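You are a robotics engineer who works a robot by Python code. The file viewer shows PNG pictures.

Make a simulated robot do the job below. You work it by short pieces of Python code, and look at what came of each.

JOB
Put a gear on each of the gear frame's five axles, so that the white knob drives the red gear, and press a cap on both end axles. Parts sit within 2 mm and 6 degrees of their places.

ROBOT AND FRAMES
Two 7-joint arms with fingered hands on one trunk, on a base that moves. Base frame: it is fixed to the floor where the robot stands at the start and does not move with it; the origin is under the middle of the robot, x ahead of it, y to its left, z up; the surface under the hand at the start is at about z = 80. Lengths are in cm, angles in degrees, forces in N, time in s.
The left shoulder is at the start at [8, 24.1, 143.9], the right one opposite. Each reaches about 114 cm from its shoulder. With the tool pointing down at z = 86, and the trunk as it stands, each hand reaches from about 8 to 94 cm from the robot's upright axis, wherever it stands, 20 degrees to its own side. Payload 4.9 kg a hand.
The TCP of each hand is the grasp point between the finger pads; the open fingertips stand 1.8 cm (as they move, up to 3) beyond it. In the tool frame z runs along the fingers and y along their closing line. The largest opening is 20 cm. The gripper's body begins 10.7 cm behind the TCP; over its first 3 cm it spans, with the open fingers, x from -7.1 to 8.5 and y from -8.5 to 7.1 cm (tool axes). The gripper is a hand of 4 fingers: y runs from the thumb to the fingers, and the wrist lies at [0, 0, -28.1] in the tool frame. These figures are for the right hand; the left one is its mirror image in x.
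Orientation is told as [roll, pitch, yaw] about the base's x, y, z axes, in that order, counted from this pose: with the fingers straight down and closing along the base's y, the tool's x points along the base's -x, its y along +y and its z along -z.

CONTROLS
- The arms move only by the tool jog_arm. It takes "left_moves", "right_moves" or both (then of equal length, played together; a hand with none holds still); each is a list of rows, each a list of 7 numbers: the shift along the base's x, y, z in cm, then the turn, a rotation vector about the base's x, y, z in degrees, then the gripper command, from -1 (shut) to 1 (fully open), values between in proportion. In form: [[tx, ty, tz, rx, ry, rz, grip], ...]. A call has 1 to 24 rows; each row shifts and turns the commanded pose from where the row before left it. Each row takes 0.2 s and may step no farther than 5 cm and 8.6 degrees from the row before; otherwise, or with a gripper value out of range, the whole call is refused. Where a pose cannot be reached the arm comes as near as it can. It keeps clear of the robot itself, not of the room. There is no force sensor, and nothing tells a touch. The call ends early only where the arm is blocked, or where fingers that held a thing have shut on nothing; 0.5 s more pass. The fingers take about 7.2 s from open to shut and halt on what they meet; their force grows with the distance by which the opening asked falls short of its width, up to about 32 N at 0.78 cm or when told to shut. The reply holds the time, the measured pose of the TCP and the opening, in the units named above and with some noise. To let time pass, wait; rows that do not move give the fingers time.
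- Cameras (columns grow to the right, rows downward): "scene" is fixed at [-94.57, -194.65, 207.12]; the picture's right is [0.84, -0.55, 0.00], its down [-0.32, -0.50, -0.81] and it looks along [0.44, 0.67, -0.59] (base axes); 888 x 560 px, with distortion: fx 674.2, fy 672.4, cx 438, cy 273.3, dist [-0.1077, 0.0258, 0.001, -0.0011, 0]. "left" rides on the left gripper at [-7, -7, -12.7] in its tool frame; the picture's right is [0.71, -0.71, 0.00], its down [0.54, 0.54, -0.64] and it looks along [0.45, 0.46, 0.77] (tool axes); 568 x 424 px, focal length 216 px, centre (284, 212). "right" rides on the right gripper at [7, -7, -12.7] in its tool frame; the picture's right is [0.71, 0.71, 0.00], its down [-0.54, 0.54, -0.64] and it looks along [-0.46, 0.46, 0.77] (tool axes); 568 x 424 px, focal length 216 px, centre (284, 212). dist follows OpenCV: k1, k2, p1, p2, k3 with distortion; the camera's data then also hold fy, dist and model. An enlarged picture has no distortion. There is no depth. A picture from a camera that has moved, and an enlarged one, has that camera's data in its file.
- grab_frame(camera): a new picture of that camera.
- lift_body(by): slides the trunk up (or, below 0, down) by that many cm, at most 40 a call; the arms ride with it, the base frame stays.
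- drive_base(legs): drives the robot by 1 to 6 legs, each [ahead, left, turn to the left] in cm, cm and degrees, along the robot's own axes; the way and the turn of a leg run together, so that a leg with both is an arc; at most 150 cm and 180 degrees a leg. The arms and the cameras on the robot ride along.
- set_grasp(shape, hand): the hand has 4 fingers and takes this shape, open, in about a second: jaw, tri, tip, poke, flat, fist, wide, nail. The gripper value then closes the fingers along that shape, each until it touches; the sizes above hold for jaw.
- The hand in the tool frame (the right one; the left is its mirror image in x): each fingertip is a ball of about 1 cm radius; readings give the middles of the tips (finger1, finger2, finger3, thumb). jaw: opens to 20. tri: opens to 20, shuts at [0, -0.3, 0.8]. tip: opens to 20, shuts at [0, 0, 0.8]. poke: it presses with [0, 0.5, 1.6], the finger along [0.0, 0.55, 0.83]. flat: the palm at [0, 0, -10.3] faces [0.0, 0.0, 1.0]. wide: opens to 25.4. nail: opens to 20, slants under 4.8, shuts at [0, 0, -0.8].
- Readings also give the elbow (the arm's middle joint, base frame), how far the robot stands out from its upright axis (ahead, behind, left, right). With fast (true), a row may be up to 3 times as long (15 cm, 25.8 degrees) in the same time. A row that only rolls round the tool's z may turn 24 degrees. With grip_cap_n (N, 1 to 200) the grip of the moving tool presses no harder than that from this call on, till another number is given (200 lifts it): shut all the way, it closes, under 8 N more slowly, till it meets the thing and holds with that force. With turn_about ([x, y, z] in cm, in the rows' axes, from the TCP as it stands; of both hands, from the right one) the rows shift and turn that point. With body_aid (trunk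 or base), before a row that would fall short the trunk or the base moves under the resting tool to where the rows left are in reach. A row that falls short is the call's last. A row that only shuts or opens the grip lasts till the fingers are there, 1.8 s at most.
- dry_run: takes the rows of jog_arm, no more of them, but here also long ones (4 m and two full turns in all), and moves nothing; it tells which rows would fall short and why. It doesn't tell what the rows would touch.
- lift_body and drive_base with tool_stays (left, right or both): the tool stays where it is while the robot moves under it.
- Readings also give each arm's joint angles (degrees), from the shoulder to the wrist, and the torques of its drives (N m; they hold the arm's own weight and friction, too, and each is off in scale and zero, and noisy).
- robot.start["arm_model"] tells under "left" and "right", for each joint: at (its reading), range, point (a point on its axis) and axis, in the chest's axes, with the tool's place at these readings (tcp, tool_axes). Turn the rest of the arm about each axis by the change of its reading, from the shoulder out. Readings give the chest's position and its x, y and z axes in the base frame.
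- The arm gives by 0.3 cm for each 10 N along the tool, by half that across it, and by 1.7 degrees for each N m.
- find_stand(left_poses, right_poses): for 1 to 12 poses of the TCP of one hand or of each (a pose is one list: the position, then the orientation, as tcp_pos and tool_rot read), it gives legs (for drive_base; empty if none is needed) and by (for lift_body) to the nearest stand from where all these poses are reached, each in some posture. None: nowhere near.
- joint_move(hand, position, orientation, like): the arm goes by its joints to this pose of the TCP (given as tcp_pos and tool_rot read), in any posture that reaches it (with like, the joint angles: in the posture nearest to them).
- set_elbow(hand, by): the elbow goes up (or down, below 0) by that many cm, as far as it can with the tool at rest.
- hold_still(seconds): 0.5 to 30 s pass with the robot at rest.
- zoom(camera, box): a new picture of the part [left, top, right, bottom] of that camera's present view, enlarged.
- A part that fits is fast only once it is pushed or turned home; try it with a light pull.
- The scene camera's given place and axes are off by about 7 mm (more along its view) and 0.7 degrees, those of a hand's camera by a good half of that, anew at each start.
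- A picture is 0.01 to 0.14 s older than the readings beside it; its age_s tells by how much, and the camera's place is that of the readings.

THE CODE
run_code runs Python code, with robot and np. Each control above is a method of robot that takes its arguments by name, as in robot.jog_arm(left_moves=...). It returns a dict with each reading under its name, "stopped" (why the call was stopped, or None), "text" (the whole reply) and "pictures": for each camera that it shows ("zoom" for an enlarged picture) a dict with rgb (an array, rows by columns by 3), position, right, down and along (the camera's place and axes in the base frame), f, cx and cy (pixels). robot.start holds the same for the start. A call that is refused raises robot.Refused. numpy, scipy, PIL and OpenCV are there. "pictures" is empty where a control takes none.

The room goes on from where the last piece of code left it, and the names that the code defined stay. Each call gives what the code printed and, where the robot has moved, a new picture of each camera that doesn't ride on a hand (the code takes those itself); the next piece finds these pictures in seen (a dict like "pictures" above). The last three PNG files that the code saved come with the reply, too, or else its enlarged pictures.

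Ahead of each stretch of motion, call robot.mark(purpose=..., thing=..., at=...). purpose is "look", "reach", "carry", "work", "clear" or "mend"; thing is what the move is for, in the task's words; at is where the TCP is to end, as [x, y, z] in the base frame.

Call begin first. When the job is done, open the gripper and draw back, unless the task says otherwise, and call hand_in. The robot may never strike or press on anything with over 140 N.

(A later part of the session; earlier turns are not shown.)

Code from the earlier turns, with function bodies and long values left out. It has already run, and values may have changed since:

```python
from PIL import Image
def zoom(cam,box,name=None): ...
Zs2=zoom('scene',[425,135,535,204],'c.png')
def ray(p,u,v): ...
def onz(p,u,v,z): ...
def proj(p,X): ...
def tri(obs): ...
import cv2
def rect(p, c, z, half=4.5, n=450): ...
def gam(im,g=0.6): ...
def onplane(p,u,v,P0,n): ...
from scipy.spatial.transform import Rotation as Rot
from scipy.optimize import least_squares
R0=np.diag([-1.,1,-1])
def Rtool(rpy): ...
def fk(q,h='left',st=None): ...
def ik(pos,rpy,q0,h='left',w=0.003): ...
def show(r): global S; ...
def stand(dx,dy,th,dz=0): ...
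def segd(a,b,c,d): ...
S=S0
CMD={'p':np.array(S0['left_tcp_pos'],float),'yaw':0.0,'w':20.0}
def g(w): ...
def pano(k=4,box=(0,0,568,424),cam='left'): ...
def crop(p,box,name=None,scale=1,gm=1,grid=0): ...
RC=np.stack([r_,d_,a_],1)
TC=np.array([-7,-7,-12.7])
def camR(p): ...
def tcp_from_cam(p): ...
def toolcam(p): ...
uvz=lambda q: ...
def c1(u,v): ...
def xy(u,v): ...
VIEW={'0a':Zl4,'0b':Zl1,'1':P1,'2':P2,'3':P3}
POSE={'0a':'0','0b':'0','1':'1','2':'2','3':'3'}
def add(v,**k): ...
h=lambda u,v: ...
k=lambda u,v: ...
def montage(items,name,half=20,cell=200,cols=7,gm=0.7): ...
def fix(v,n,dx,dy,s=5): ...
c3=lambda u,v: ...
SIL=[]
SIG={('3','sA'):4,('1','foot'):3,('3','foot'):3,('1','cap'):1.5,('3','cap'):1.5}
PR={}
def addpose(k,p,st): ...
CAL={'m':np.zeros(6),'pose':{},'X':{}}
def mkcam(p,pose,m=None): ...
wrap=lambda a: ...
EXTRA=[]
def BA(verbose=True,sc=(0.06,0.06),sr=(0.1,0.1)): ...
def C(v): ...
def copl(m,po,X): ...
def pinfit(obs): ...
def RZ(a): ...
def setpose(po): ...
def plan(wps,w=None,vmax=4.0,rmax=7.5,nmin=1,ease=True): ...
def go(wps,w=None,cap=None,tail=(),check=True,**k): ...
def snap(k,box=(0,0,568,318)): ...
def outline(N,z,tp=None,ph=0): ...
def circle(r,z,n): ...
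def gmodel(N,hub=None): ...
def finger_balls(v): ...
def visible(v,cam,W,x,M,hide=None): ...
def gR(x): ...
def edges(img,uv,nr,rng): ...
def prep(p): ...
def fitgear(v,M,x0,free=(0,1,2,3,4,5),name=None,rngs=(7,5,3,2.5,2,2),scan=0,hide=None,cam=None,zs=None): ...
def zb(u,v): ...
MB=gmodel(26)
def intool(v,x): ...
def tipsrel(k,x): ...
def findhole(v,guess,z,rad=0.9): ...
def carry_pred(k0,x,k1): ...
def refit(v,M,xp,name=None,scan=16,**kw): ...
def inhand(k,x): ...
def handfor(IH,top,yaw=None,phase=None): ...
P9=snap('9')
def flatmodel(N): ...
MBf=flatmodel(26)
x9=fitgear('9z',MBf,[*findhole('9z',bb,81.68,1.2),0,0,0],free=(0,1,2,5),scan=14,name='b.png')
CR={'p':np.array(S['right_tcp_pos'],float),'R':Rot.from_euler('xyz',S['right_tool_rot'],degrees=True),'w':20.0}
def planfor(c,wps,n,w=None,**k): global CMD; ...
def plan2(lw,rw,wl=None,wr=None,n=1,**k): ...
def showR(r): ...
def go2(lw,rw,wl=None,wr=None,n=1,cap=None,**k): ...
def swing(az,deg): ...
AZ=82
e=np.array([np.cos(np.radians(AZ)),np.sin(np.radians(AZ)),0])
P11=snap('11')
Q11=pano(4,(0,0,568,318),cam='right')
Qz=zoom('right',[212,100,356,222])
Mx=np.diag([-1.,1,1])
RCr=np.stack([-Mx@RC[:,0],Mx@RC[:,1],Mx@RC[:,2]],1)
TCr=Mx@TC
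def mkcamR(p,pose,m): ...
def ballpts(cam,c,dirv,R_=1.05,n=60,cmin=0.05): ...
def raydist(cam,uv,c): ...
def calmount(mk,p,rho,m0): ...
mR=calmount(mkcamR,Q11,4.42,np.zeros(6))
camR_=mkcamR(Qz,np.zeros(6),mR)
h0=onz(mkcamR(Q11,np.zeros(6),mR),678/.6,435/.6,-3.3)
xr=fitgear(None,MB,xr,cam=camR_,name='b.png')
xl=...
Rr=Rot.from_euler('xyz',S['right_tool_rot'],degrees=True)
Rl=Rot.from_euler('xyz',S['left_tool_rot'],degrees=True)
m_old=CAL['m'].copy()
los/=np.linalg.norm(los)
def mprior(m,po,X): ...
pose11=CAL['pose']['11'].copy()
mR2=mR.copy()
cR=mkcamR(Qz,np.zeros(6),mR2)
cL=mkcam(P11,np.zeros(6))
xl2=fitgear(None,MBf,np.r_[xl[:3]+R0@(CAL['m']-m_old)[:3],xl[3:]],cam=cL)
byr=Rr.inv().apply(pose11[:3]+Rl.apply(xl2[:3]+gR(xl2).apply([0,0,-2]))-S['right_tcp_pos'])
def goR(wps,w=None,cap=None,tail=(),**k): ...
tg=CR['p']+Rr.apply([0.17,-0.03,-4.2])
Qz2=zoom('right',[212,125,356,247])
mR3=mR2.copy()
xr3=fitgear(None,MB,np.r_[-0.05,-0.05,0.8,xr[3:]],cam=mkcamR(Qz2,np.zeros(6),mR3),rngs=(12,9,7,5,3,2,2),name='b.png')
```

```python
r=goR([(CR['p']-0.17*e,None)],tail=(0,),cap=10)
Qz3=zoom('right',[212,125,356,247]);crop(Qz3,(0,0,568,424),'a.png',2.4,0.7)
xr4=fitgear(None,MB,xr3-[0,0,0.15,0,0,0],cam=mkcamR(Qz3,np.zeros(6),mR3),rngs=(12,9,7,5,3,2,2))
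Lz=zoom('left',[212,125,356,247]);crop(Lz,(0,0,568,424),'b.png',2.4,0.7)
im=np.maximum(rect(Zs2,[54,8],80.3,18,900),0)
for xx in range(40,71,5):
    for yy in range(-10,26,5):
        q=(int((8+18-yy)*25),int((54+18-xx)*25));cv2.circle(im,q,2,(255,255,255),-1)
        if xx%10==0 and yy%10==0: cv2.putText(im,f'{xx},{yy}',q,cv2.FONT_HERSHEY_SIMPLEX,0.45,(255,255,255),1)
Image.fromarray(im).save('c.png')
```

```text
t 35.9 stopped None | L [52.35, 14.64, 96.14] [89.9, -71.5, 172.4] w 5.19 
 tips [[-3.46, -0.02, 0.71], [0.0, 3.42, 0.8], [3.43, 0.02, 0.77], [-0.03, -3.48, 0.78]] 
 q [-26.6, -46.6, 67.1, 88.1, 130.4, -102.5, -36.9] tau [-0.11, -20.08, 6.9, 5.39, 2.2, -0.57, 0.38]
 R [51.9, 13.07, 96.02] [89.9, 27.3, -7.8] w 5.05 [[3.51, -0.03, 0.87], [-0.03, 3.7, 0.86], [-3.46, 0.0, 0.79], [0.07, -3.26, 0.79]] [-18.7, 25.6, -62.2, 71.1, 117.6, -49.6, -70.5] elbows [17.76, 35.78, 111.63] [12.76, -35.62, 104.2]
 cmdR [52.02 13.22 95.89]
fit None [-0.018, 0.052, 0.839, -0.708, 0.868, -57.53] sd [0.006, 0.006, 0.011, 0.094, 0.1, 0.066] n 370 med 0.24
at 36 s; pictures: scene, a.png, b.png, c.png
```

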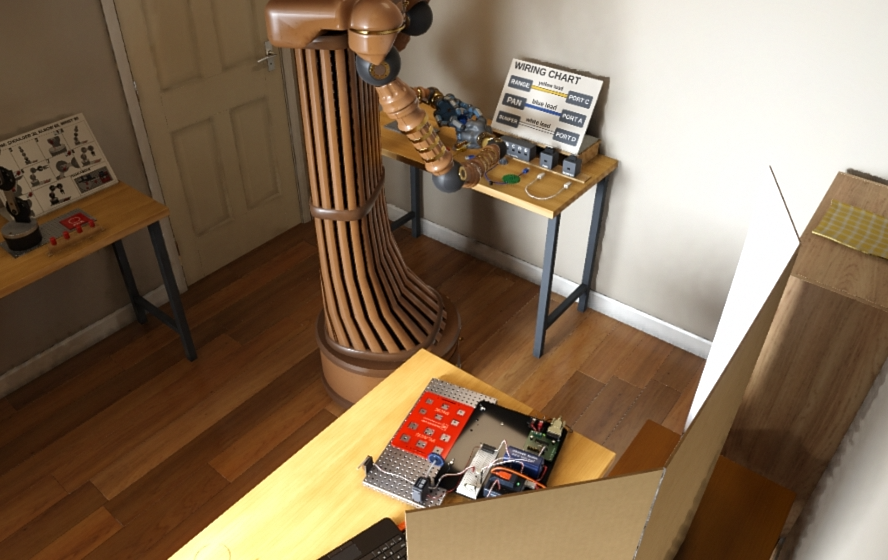

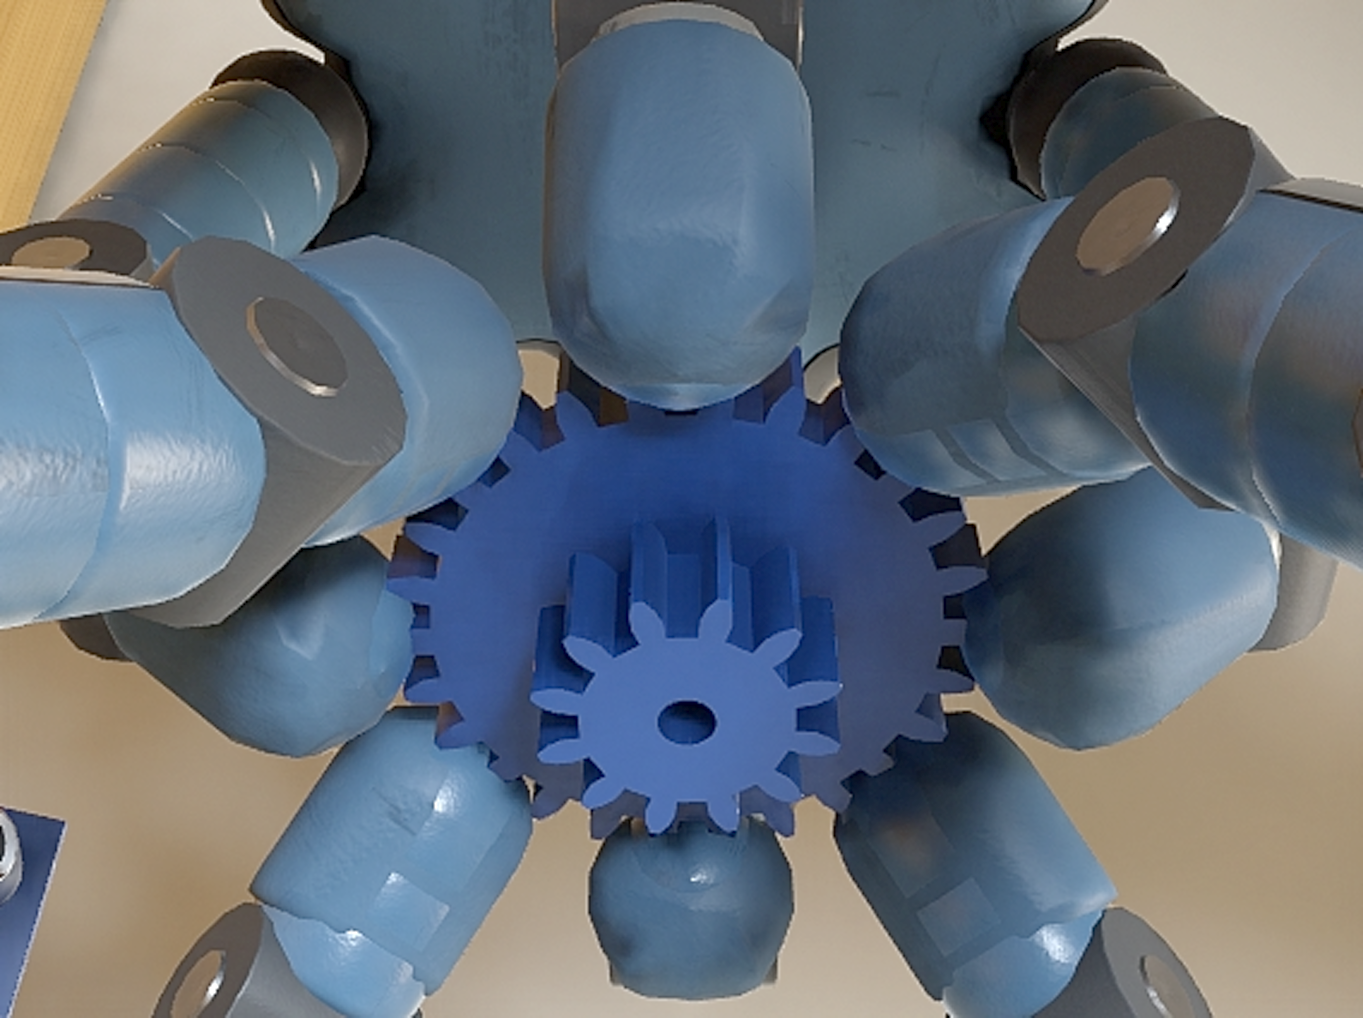

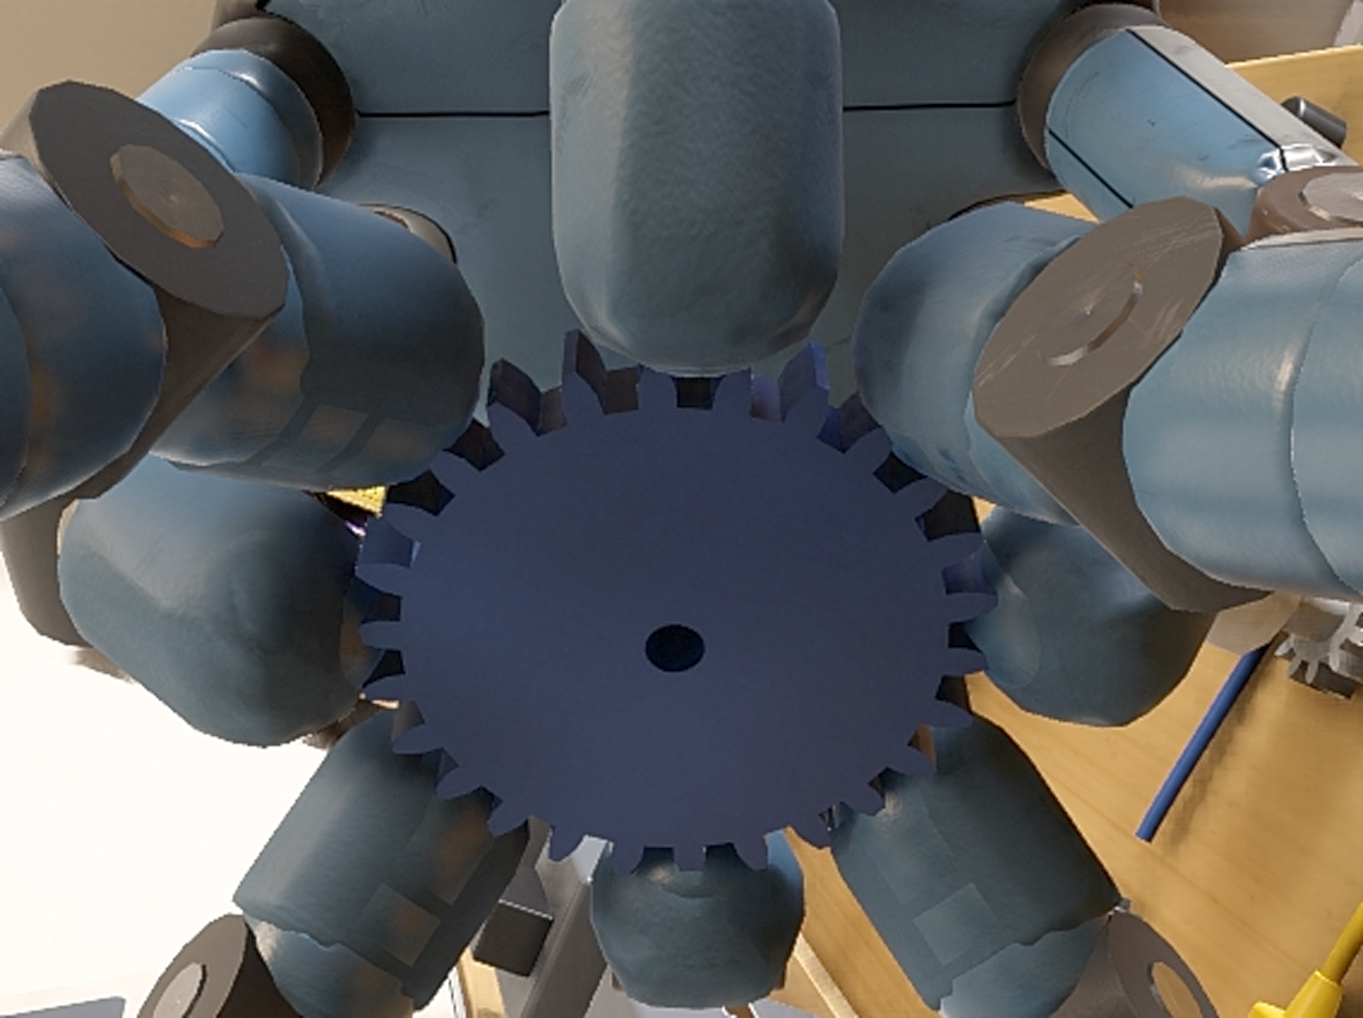

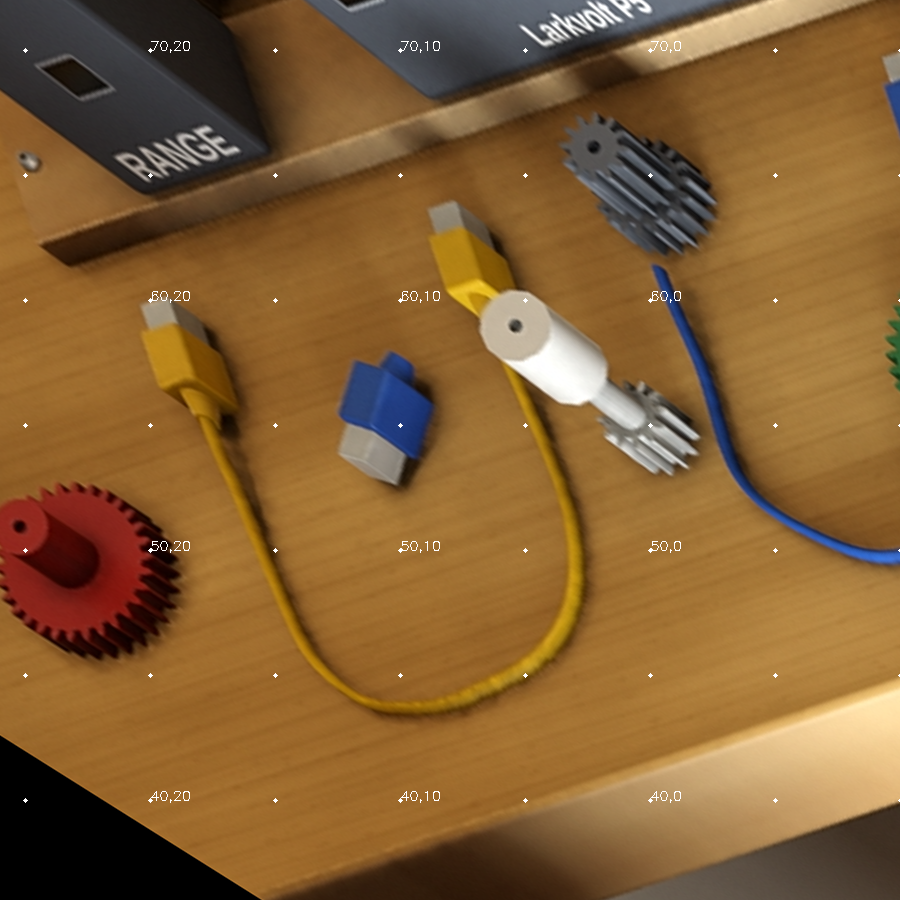

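```python
robot.mark(purpose='mend',thing='blue gear',at=[48.8,8.7,81.9])
r=robot.jog_arm(left_moves=[[0,0,0,0,0,0,g(6.4)]]+[[*(float(a) for a in s*e),0,0,0,g(6.4)] for s in(0.7,1.6,1.7)]);show(r);showR(r)
CMD['p']=CMD['p']+4*e;CMD['w']=6.4
Qz4=zoom('right',[212,125,356,247])
xr5=fitgear(None,MB,xr4,cam=mkcamR(Qz4,np.zeros(6),mR3),rngs=(12,9,7,5,3,2,2),name='a.png')
assert r['stopped'] is None and abs(xr5[2]-xr4[2])<0.12 and abs(xr5[3:5]).max()<3
r=go2([(np.array([53,26,95]),swing(AZ-180,60)*RZ(-116)),(np.array([53,33,92]),RZ(-116))],[(np.array([50.5,10,93]),swing(AZ,45)*RZ(-35)),(np.array([48.8,8.7,86]),RZ(-35))],3.0,None,n=14)
Q12=pano(4,(0,0,568,318),cam='right');crop(Q12,(0,0,2272,1300),'b.png',0.6,0.8)
xr6=fitgear(None,MB,xr5,cam=mkcamR(Q12,np.zeros(6),mR3),rngs=(12,9,7,5,3,2,2))
Zs7=zoom('scene',[425,135,535,204],'c.png')
```

```text
t 38.0 stopped None | L [52.87, 18.84, 96.12] [89.9, -71.5, 172.4] w 6.4 
 tips [[-4.11, 0.0, 0.77], [0.04, 4.2, 0.83], [4.15, -0.04, 0.8], [0.05, -4.15, 0.79]] 
 q [-29.7, -47.8, 70.9, 82.4, 131.8, -106.4, -38.7] tau [0.11, -21.99, 6.58, 5.41, 1.82, -0.68, 0.41]
 R [51.87, 13.05, 96.02] [90.1, 27.2, -7.9] w 5.04 [[3.41, 0.02, 0.77], [-0.12, 3.64, 0.75], [-3.68, 0.0, 0.87], [-0.02, -3.31, 0.73]] [-18.6, 25.5, -62.3, 71.2, 117.5, -49.6, -70.5] elbows [19.33, 37.3, 112.67] [12.86, -35.44, 104.12]
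fit None [-0.001, 0.08, 0.844, -1.183, 1.298, -57.987] sd [0.007, 0.007, 0.012, 0.09, 0.092, 0.061] n 368 med 0.23
t 41.3 stopped None | L [53.38, 32.95, 91.99] [-0.1, 0.3, -116.3] w 2.97 
 tips [[-2.52, 0.0, 0.83], [0.04, 2.39, 0.84], [2.4, -0.03, 0.83], [-0.01, -2.6, 0.73]] 
 q [-19.4, -55.2, 71.4, 127.4, 51.4, -97.9, -13.2] tau [-0.72, -20.64, 7.24, 5.47, 0.03, -0.11, 0.4]
 R [48.6, 8.59, 86.08] [0.0, -0.1, -35.1] w 5.05 [[3.41, 0.02, 0.77], [-0.06, 3.73, 0.75], [-3.54, 0.03, 0.78], [-0.02, -3.31, 0.73]] [-39.2, 62.8, -92.4, 72.7, 64.1, -80.0, 16.7] elbows [12.11, 38.63, 117.25] [32.02, -28.64, 123.09]
 cmdL [53. 33. 92.] cmdR [48.8  8.7 86. ]
fit None [-0.003, 0.109, 0.835, -1.169, 1.224, -57.964] sd [0.006, 0.006, 0.011, 0.082, 0.083, 0.058] n 368 med 0.27
at 41 s; pictures: scene, a.png, b.png, c.png
```

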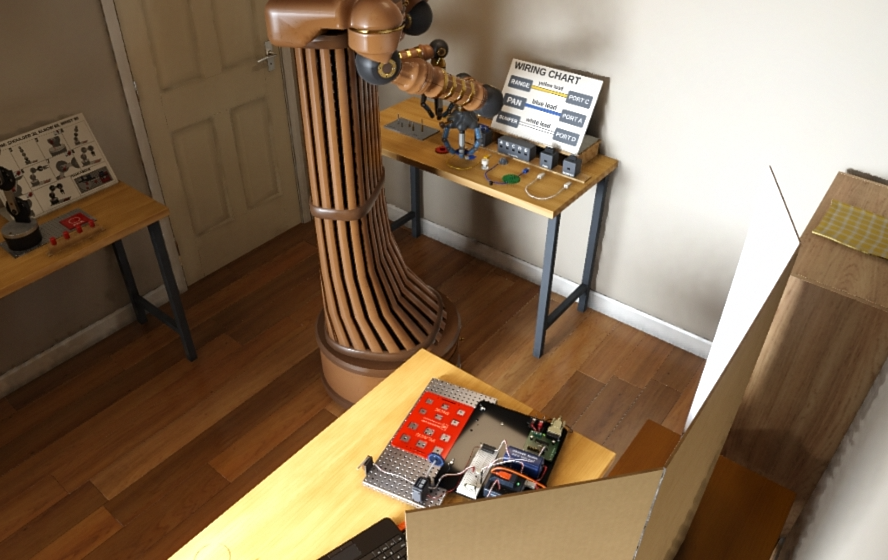

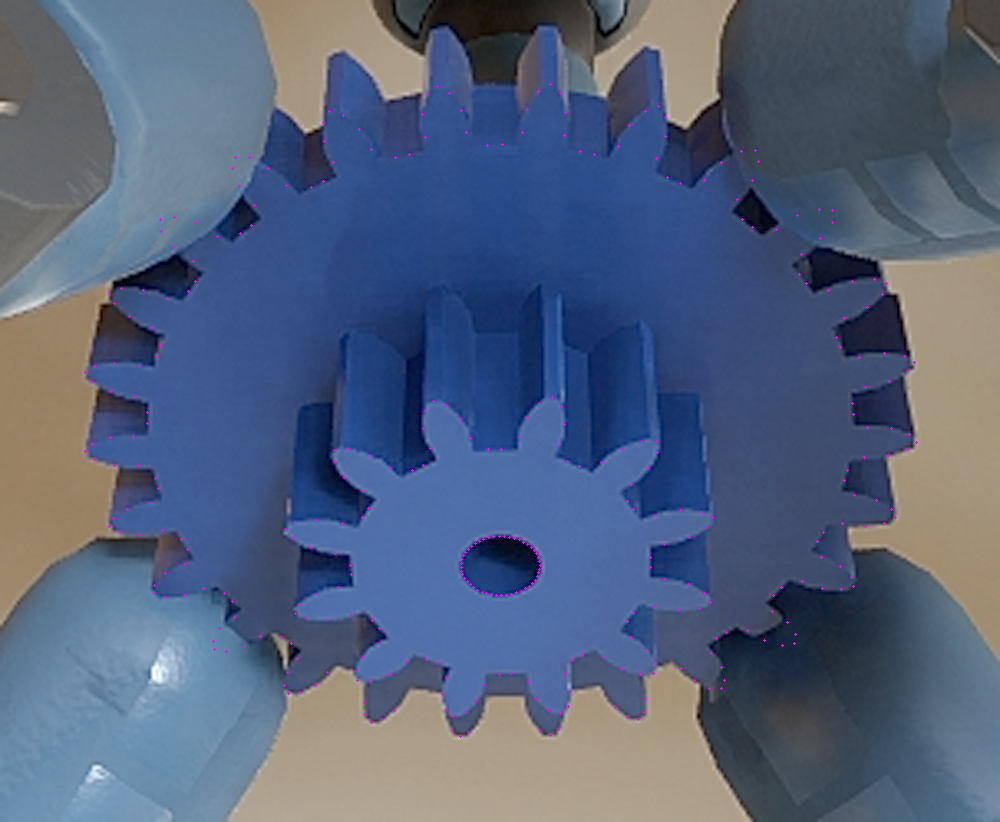

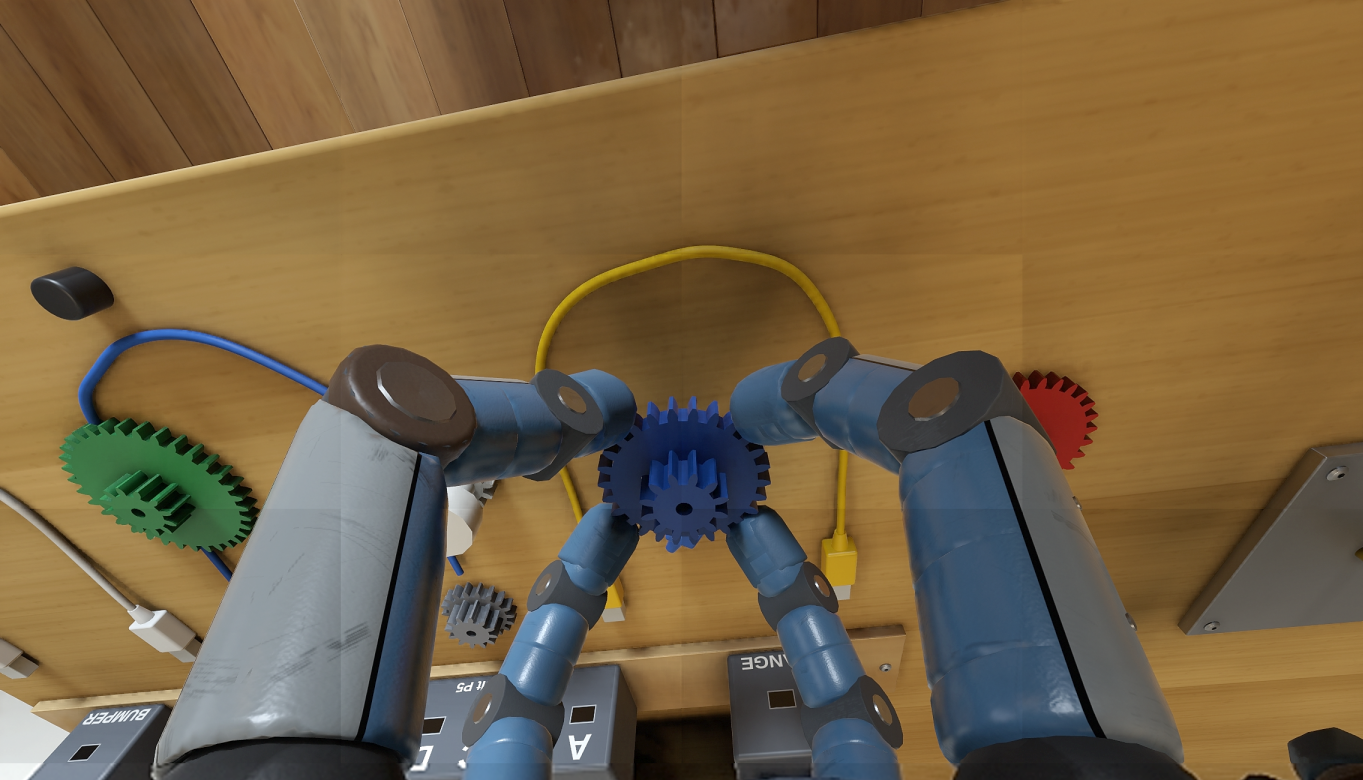

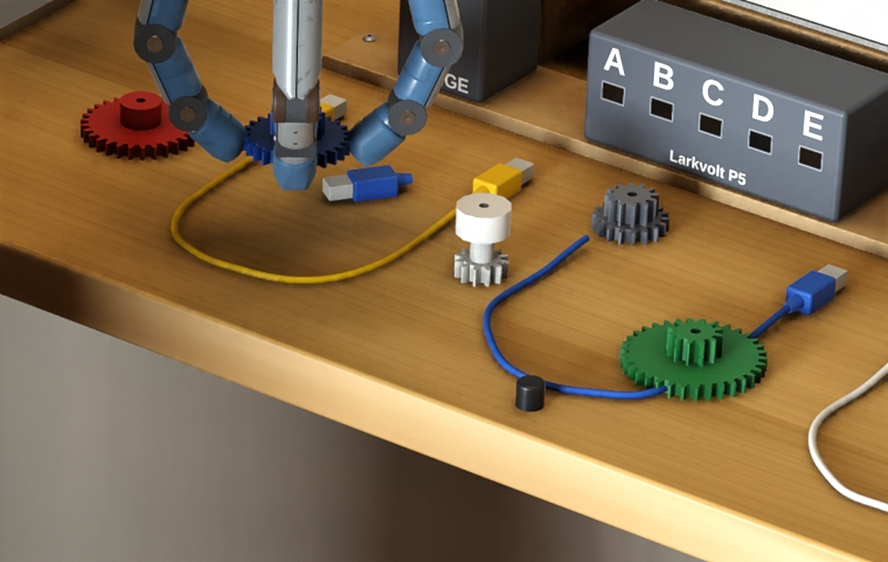

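```python
poR=np.r_[S['right_tcp_pos'],S['right_tool_rot']];cQ=mkcamR(Q12,poR,mR3);poR12=poR.copy()
cab=np.array([onz(cQ,u/.6,v/.6,80.2) for u,v in[(575,500),(541,365),(552,322),(600,280),(700,251),(790,270),(832,330),(843,480)]])
print(cab[:,:2].round(1).tolist(),np.linalg.norm(cab[:,:2]-poR[:2],axis=1))
print('green',onz(cQ,138/.6,512/.6,82),'cap2',onz(cQ,56/.6,297/.6,81.3))
CR['p']=poR[:3].copy()
c=np.array([48.6,8.7]);dmin=np.linalg.norm(cab[:,:2]-c,axis=1).min();assert dmin>4.6
r=goR([([*c,83],None),([*c,81.9],None)],vmax=[1.5,0.5],tail=(6.0,))
robot.mark(purpose='mend',thing='blue gear',at=[48.6,8.7,82.65])
r=goR([([*c,86],None)],vmax=2,ease=False)
rw=[(np.array([47,-8,100]),RZ(-38)),(np.array([44,-46,112]),RZ(-43))]
r=go2([(np.array([51,22,90]),None),(np.array([48.3,8.75,84.6]),None)],rw,n=18)
P13=snap('13');crop(P13,(0,0,2272,1300),'a.png',0.65,0.8)
x13=fitgear('13z',MB,[*findhole('13z',np.r_[c,82],82,1.2),0,0,0],free=(0,1,2,5),scan=180,name='b.png');tipsrel('13',x13)
```

```text
[[54.5, 4.6], [48.1, 3.0], [46.3, 3.4], [44.6, 5.0], [43.1, 8.2], [43.1, 11.4], [44.9, 13.5], [51.3, 16.4]] [7.16 5.59 5.65 5.38 5.54 6.14 6.19 8.28]
green [ 56.9  -13.65  82.  ] cap2 [ 47.84 -12.57  81.3 ]
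t 43.9 stopped None | L [53.38, 32.97, 91.98] [-0.1, 0.2, -116.2] w 2.97 
 tips [[-2.52, 0.0, 0.83], [0.04, 2.39, 0.84], [2.4, -0.03, 0.83], [-0.01, -2.6, 0.73]] 
 q [-19.4, -55.2, 71.5, 127.3, 51.5, -97.9, -13.2] tau [-0.77, -20.45, 7.41, 5.46, -0.05, -0.06, 0.3]
 R [48.82, 8.66, 81.9] [0.0, -0.2, -35.1] w 6.03 [[3.93, 0.1, 0.81], [0.0, 4.19, 0.83], [-4.2, -0.02, 0.78], [0.0, -3.69, 0.71]] [-41.0, 60.0, -92.6, 67.9, 62.3, -76.9, 14.6] elbows [12.11, 38.63, 117.25] [30.75, -27.59, 121.24]
 cmdR [48.6  8.7 81.9]
t 45.0 stopped None | L [53.39, 32.96, 91.97] [-0.1, 0.2, -116.2] w 2.97 
 tips [[-2.52, 0.0, 0.83], [0.04, 2.39, 0.84], [2.4, -0.03, 0.83], [-0.01, -2.6, 0.73]] 
 q [-19.4, -55.2, 71.5, 127.3, 51.5, -97.9, -13.2] tau [-0.42, -20.28, 7.42, 5.52, -0.09, -0.03, 0.32]
 R [48.64, 8.77, 86.15] [0.1, -0.1, -35.1] w 6.06 [[3.93, -0.06, 0.82], [0.03, 3.97, 0.8], [-4.0, -0.01, 0.82], [0.01, -3.93, 0.76]] [-39.4, 62.6, -92.0, 72.7, 63.8, -80.2, 16.6] elbows [12.11, 38.63, 117.25] [31.79, -28.5, 123.19]
 cmdR [48.6  8.7 86. ]
t 49.0 stopped None | L [48.41, 8.76, 84.58] [-0.1, 0.3, -116.2] w 2.97 
 tips [[-2.52, 0.0, 0.83], [0.04, 2.39, 0.84], [2.4, -0.03, 0.83], [-0.01, -2.6, 0.73]] 
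 q [-19.4, -44.7, 39.5, 137.8, 26.7, -99.3, 10.6] tau [-0.18, -12.22, 3.61, 8.4, 0.05, 0.04, 0.28]
 R [43.91, -45.9, 111.93] [-0.1, 0.1, -43.0] w 6.09 [[3.93, -0.06, 0.82], [0.03, 3.97, 0.8], [-4.0, -0.01, 0.82], [0.01, -3.93, 0.76]] [27.5, 78.4, -86.2, 113.8, 80.8, -98.1, -4.9] elbows [14.38, 32.24, 109.68] [10.35, -70.09, 134.95]
 cmdL [48.3   8.75 84.6 ] cmdR [ 44. -46. 112.]
view 13 pose [  48.39    8.83   84.58   -0.08    0.33 -116.18]
fit 13z [48.782, 8.615, 82.01, 0.0, 0.0, 85.015] sd [0.009, 0.003, 0.015, 0.057] n 266 med 0.28
tips r [2.54 1.94 2.47 3.05] z [1.73 1.73 1.76 1.85] ang mod30 [28.61 10.59 20.02  8.63]
at 49 s; pictures: scene, a.png, b.png
```

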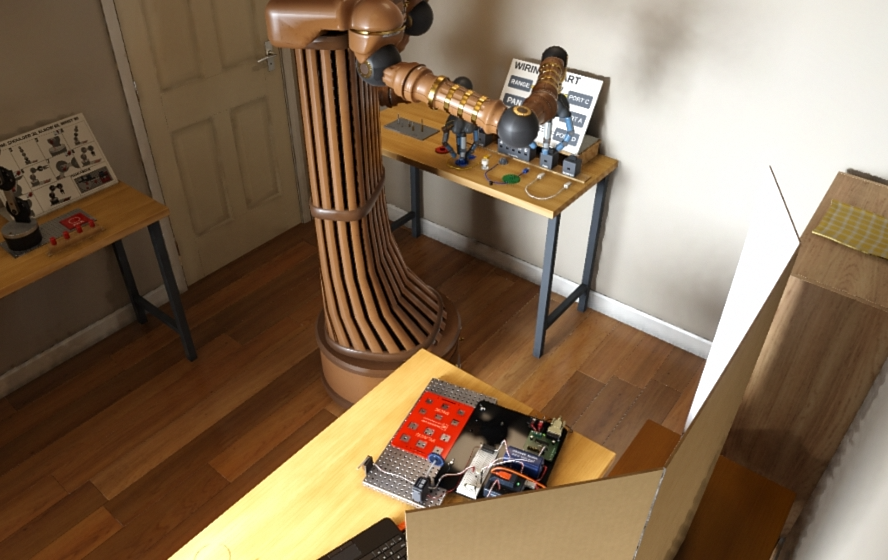

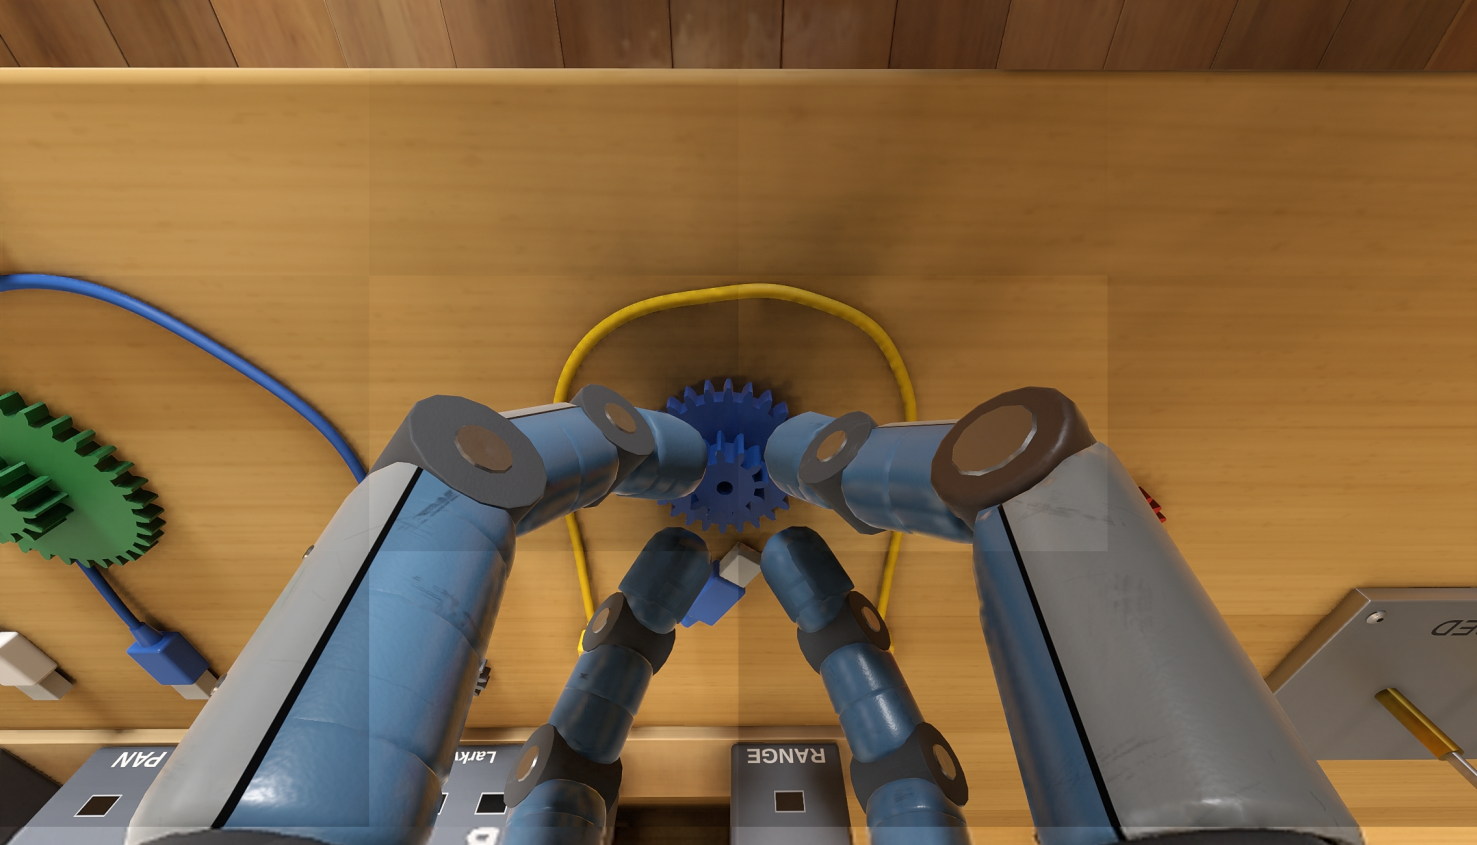

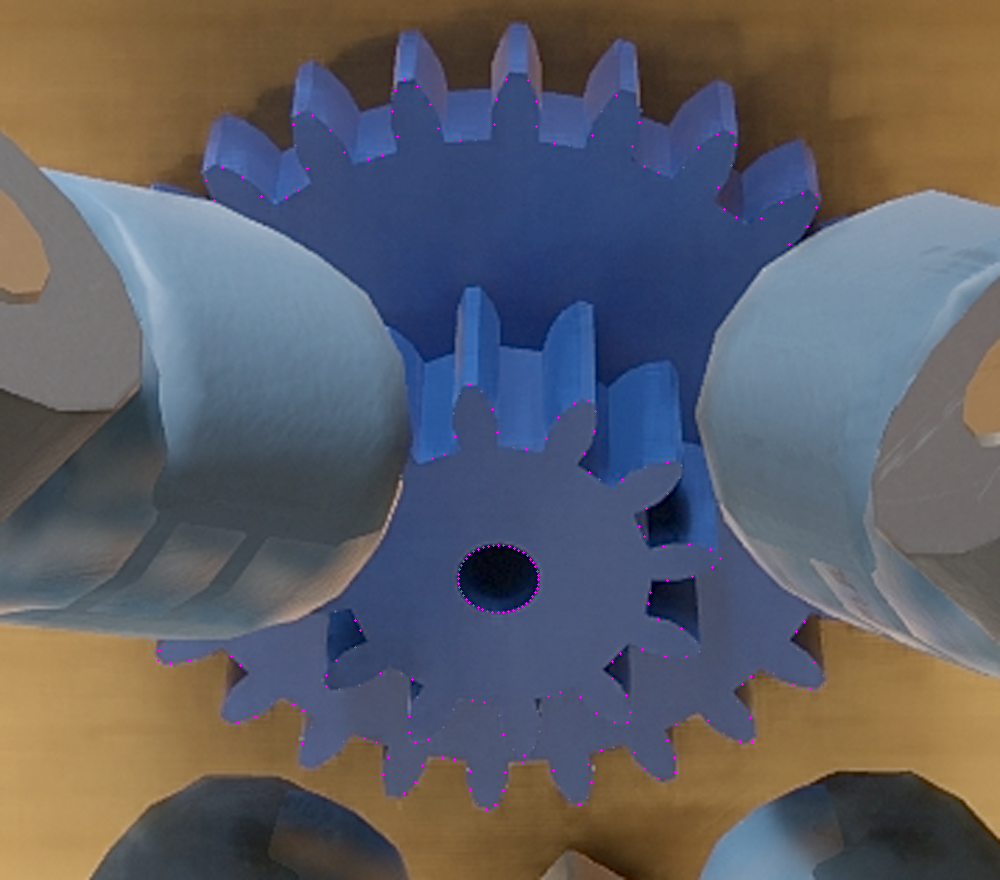

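```python
robot.mark(purpose='reach',thing='blue gear',at=[48.8,8.6,82.65])
setpose(CAL['pose']['13'])
tg=x13[:3]+[0,0,0.66]
r=go([(tg+[0,0,1.2],RZ(-116.2)),(tg,None)],vmax=0.7,cap=7)
def snapz(k):
    p=zoom('left',[224,135,344,225]);p['S']=dict(S);VIEW[k]=p;POSE[k]=k;VIEW[k+'z']=p;POSE[k+'z']=k
    t,e_=tcp_from_cam(p);CAL['pose'][k]=np.r_[0.6*t+0.4*np.array(S['left_tcp_pos']),e_+0.4*wrap(np.array(S['left_tool_rot'])-e_)]
    print('view',k,'pose',CAL['pose'][k]);return p
snapz('14');x14=refit('14z',MB,x13,'a.png')
```

```text
t 50.1 stopped None | L [48.86, 8.42, 82.69] [0.1, -0.4, -116.2] w 2.97 
 tips [[-2.52, 0.0, 0.83], [0.04, 2.39, 0.84], [2.4, -0.03, 0.83], [-0.01, -2.6, 0.73]] 
 q [-19.4, -44.0, 38.8, 135.0, 26.4, -96.9, 9.9] tau [-0.69, -11.18, 3.34, 8.16, -0.04, 0.03, 0.34]
 rows 4 cmd [48.78  8.61 82.67] [   0.     0.  -116.2] err [ 0.08 -0.19  0.02]
view 14 pose [  48.94    8.45   82.71    0.19   -0.37 -116.28]
fit 14z [48.858, 8.544, 81.968, -0.013, -0.113, 84.854] sd [0.009, 0.003, 0.013, 0.114, 0.128, 0.073] n 233 med 0.29
 in tool [0.054, -0.124, 0.737] [-0.007, 0.001, -1.0]
tips r [2.58 2.51 2.35 2.48] z [-0.07 -0.1  -0.11  0.  ] ang mod30 [11.62  8.53  6.58 10.35]
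at 50 s; pictures: scene, a.png
```

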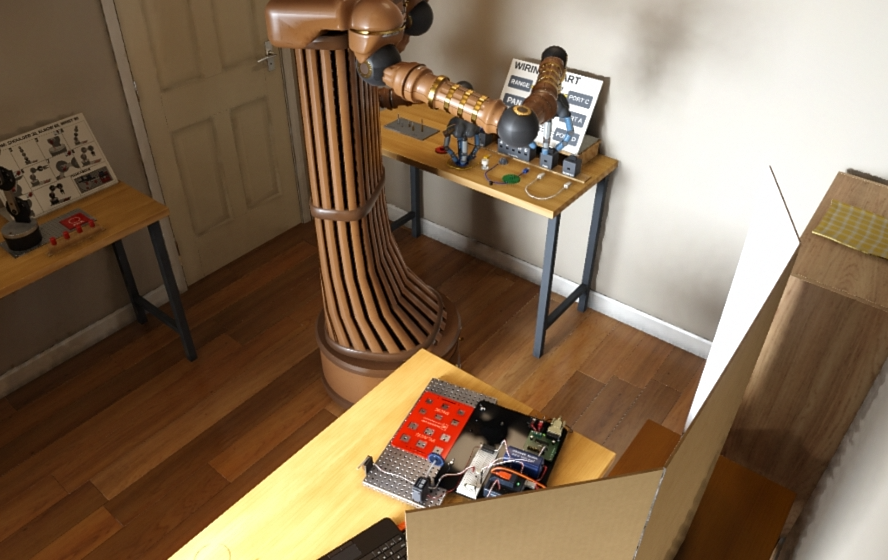

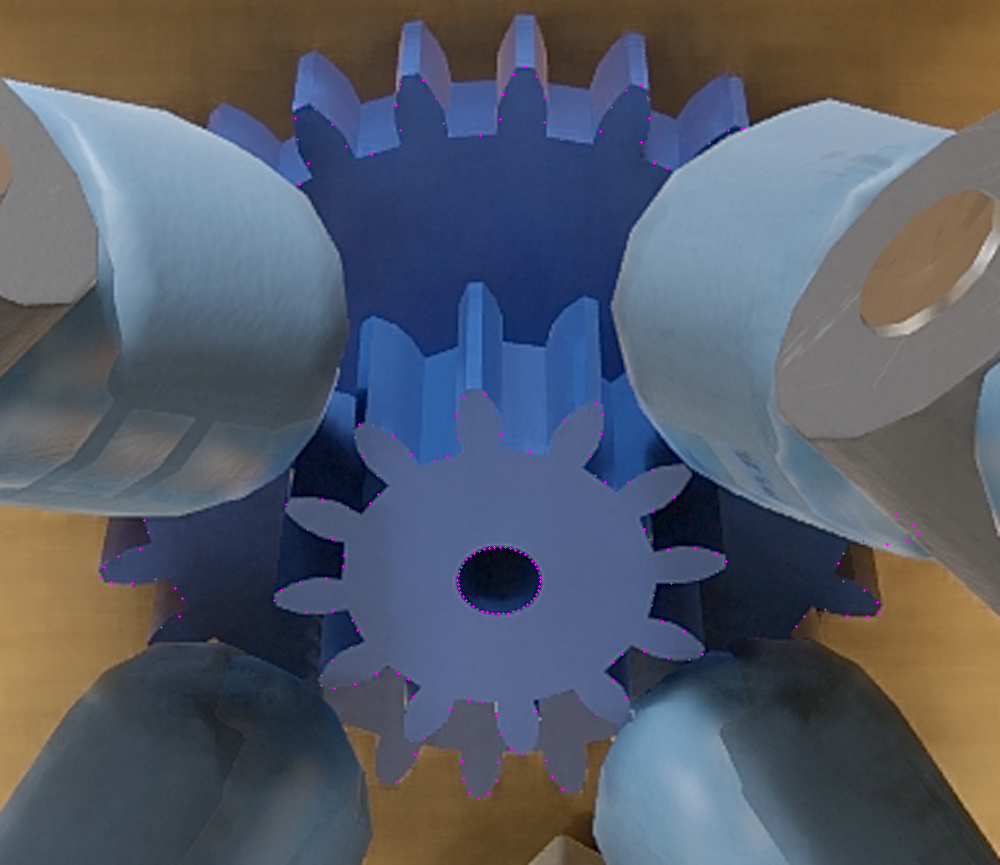

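```python
r=go([(CMD['p']+[0,0,-0.11],None)],0,tail=(0,),cap=7)
snapz('15');x15=refit('15z',MB,x14,'a.png')
```

```text
t 51.0 stopped None | L [49.1, 8.43, 82.61] [0.1, -0.3, -116.2] w 2.3 
 tips [[-2.16, 0.07, 0.75], [-0.02, 2.08, 0.79], [1.99, 0.13, 0.78], [0.0, -2.04, 0.78]] 
 q [-19.4, -44.0, 38.7, 135.0, 26.2, -96.8, 9.9] tau [0.26, -11.85, 2.9, 7.1, -0.08, 0.25, 0.31]
 rows 2 cmd [48.78  8.61 82.56] [   0.     0.  -116.2] err [ 0.32 -0.18  0.05]
view 15 pose [  48.98    8.41   82.62    0.21   -0.32 -116.18]
fit 15z [48.981, 8.355, 82.018, -0.024, 0.01, 80.699] sd [0.01, 0.004, 0.015, 0.141, 0.127, 0.08] n 179 med 0.27
 in tool [-0.044, 0.028, 0.606] [-0.005, 0.004, -1.0]
tips r [2.12 2.05 2.04 2.07] z [-0.13 -0.18 -0.18 -0.18] ang mod30 [14.26 13.77 10.23 11.92]
at 51 s; pictures: scene, a.png
```

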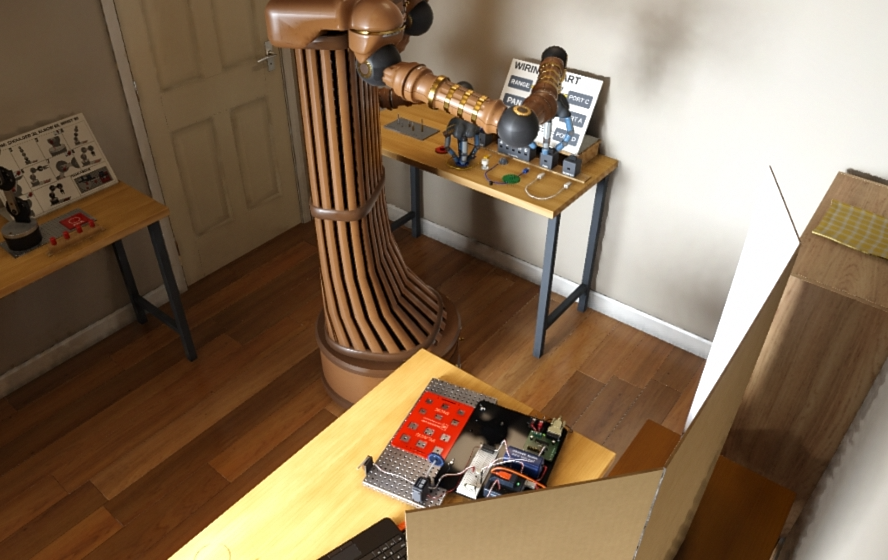

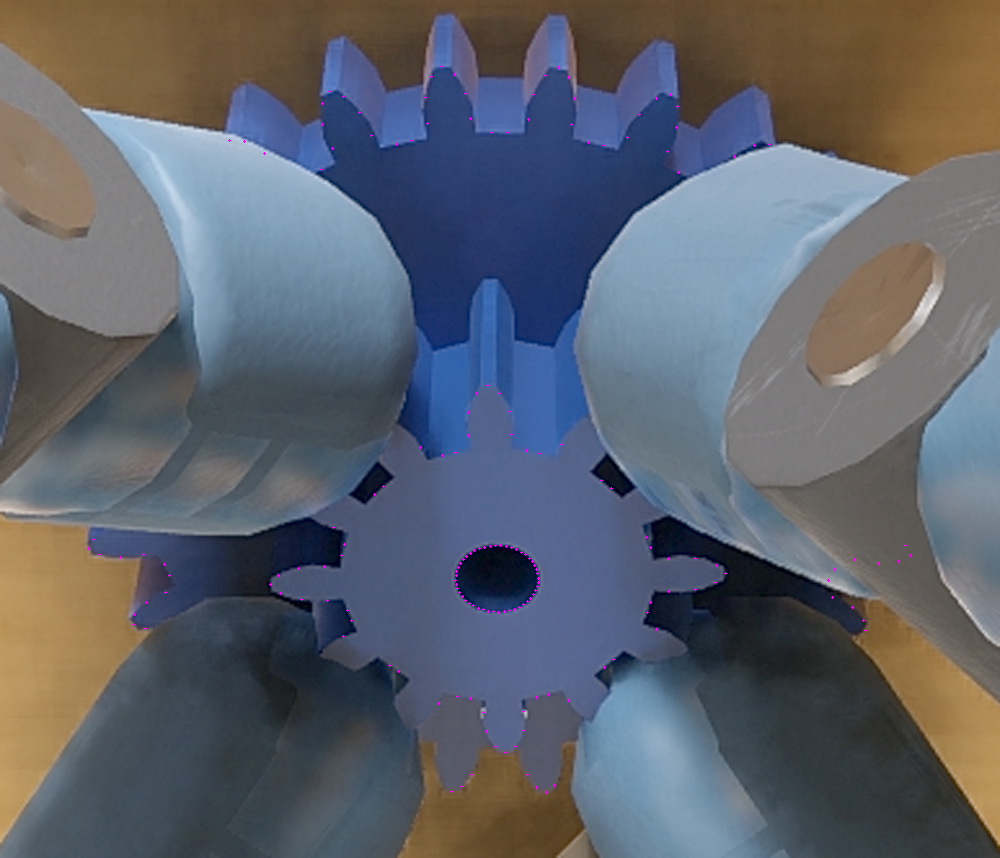

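```python
robot.mark(purpose='carry',thing='blue gear',at=[45.8,51.6,83.65])
setpose(CAL['pose']['15'])
r=go([(CMD['p']+[0,0,0.8],None),(CMD['p']+[-0.3,0.6,2.0],None)],vmax=0.8)
snapz('16');x16=refit('16z',MB,carry_pred('15',x15,'16'),'a.png')
```

```text
t 52.2 stopped None | L [48.61, 9.13, 84.68] [0.2, -0.4, -116.2] w 2.21 
 tips [[-2.05, -0.02, 0.74], [0.08, 2.08, 0.74], [1.97, 0.03, 0.78], [0.0, -2.04, 0.78]] 
 q [-18.7, -44.8, 40.0, 137.5, 27.6, -98.7, 9.7] tau [-0.88, -11.35, 3.57, 7.19, 0.02, -0.09, 0.3]
 rows 4 cmd [48.68  9.01 84.62] [   0.21   -0.32 -116.18] err [-0.07  0.12  0.06]
view 16 pose [  48.62    9.07   84.6     0.26   -0.36 -116.24]
fit 16z [48.605, 9.034, 84.002, -1.133, -1.551, 78.897] sd [0.01, 0.003, 0.015, 0.121, 0.147, 0.067] n 176 med 0.28
 in tool [-0.034, -0.006, 0.599] [-0.0, -0.028, -1.0]
tips r [2.02 2.08 2.   2.04] z [-0.14 -0.2  -0.18 -0.12] ang mod30 [14.35 18.   13.99 13.92]
at 52 s; pictures: scene, a.png
```

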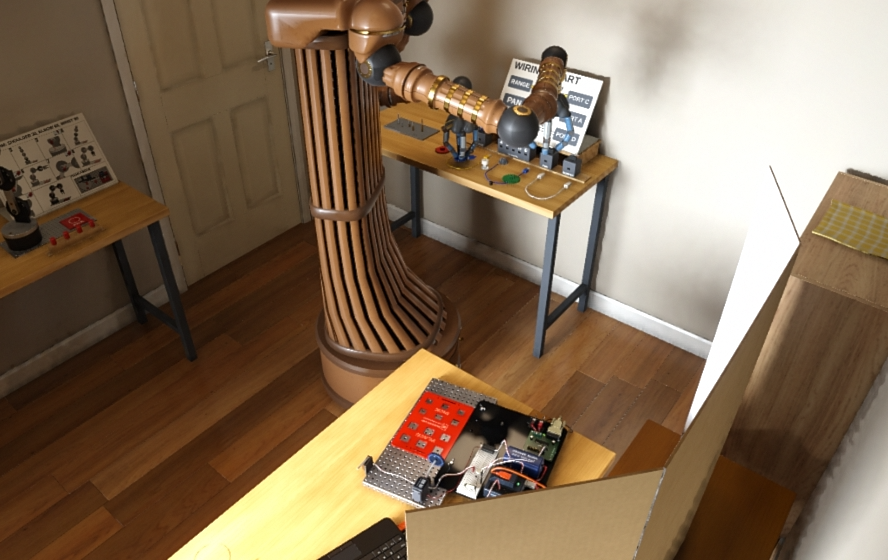

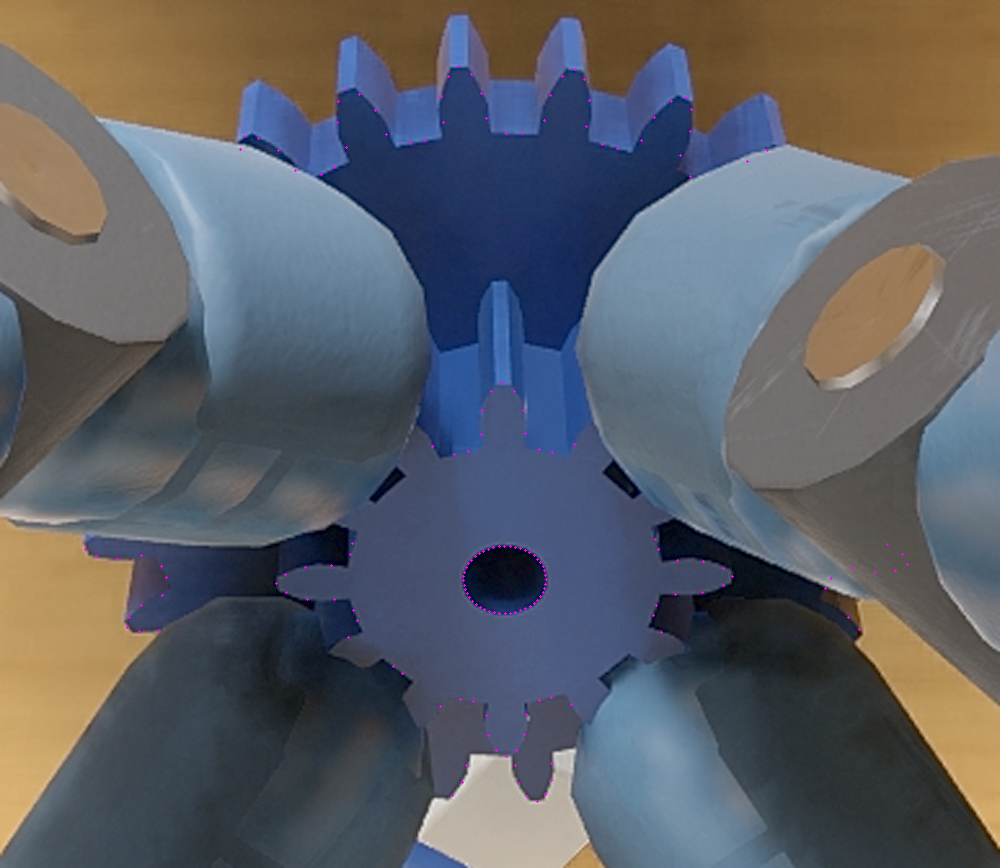

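```python
setpose(CAL['pose']['16'])
r=go([((48.3,13,86.3),RZ(-110)),((45.8,32,87.5),RZ(-80))],vmax=2.5)
P17=snap('17');crop(P17,(0,0,2272,1300),'a.png',0.65,0.8)
x17=refit('17z',MB,carry_pred('16',x16,'17'),'b.png')
```

```text
t 54.8 stopped None | L [45.85, 32.16, 87.46] [-0.1, 0.1, -80.2] w 2.26 
 tips [[-2.05, -0.02, 0.74], [0.07, 2.13, 0.73], [1.97, 0.03, 0.78], [0.0, -2.04, 0.78]] 
 q [-1.9, -50.6, 61.0, 129.7, 42.8, -96.8, 12.3] tau [-0.14, -17.68, 6.06, 6.69, -0.11, 0.06, 0.31]
 rows 11 cmd [45.8 32.  87.5] [  0.   0. -80.] err [ 0.05  0.16 -0.04]
view 17 pose [ 45.78  32.19  87.43  -0.1    0.17 -80.23]
fit 17z [45.786, 32.162, 86.837, 0.428, 0.141, 115.46] sd [0.006, 0.008, 0.015, 0.134, 0.141, 0.072] n 176 med 0.29
 in tool [-0.026, 0.003, 0.595] [-0.005, -0.001, -1.0]
tips r [2.02 2.13 2.   2.04] z [-0.13 -0.14 -0.19 -0.18] ang mod30 [13.66 16.87 13.53 13.6 ]
at 55 s; pictures: scene, a.png, b.png
```

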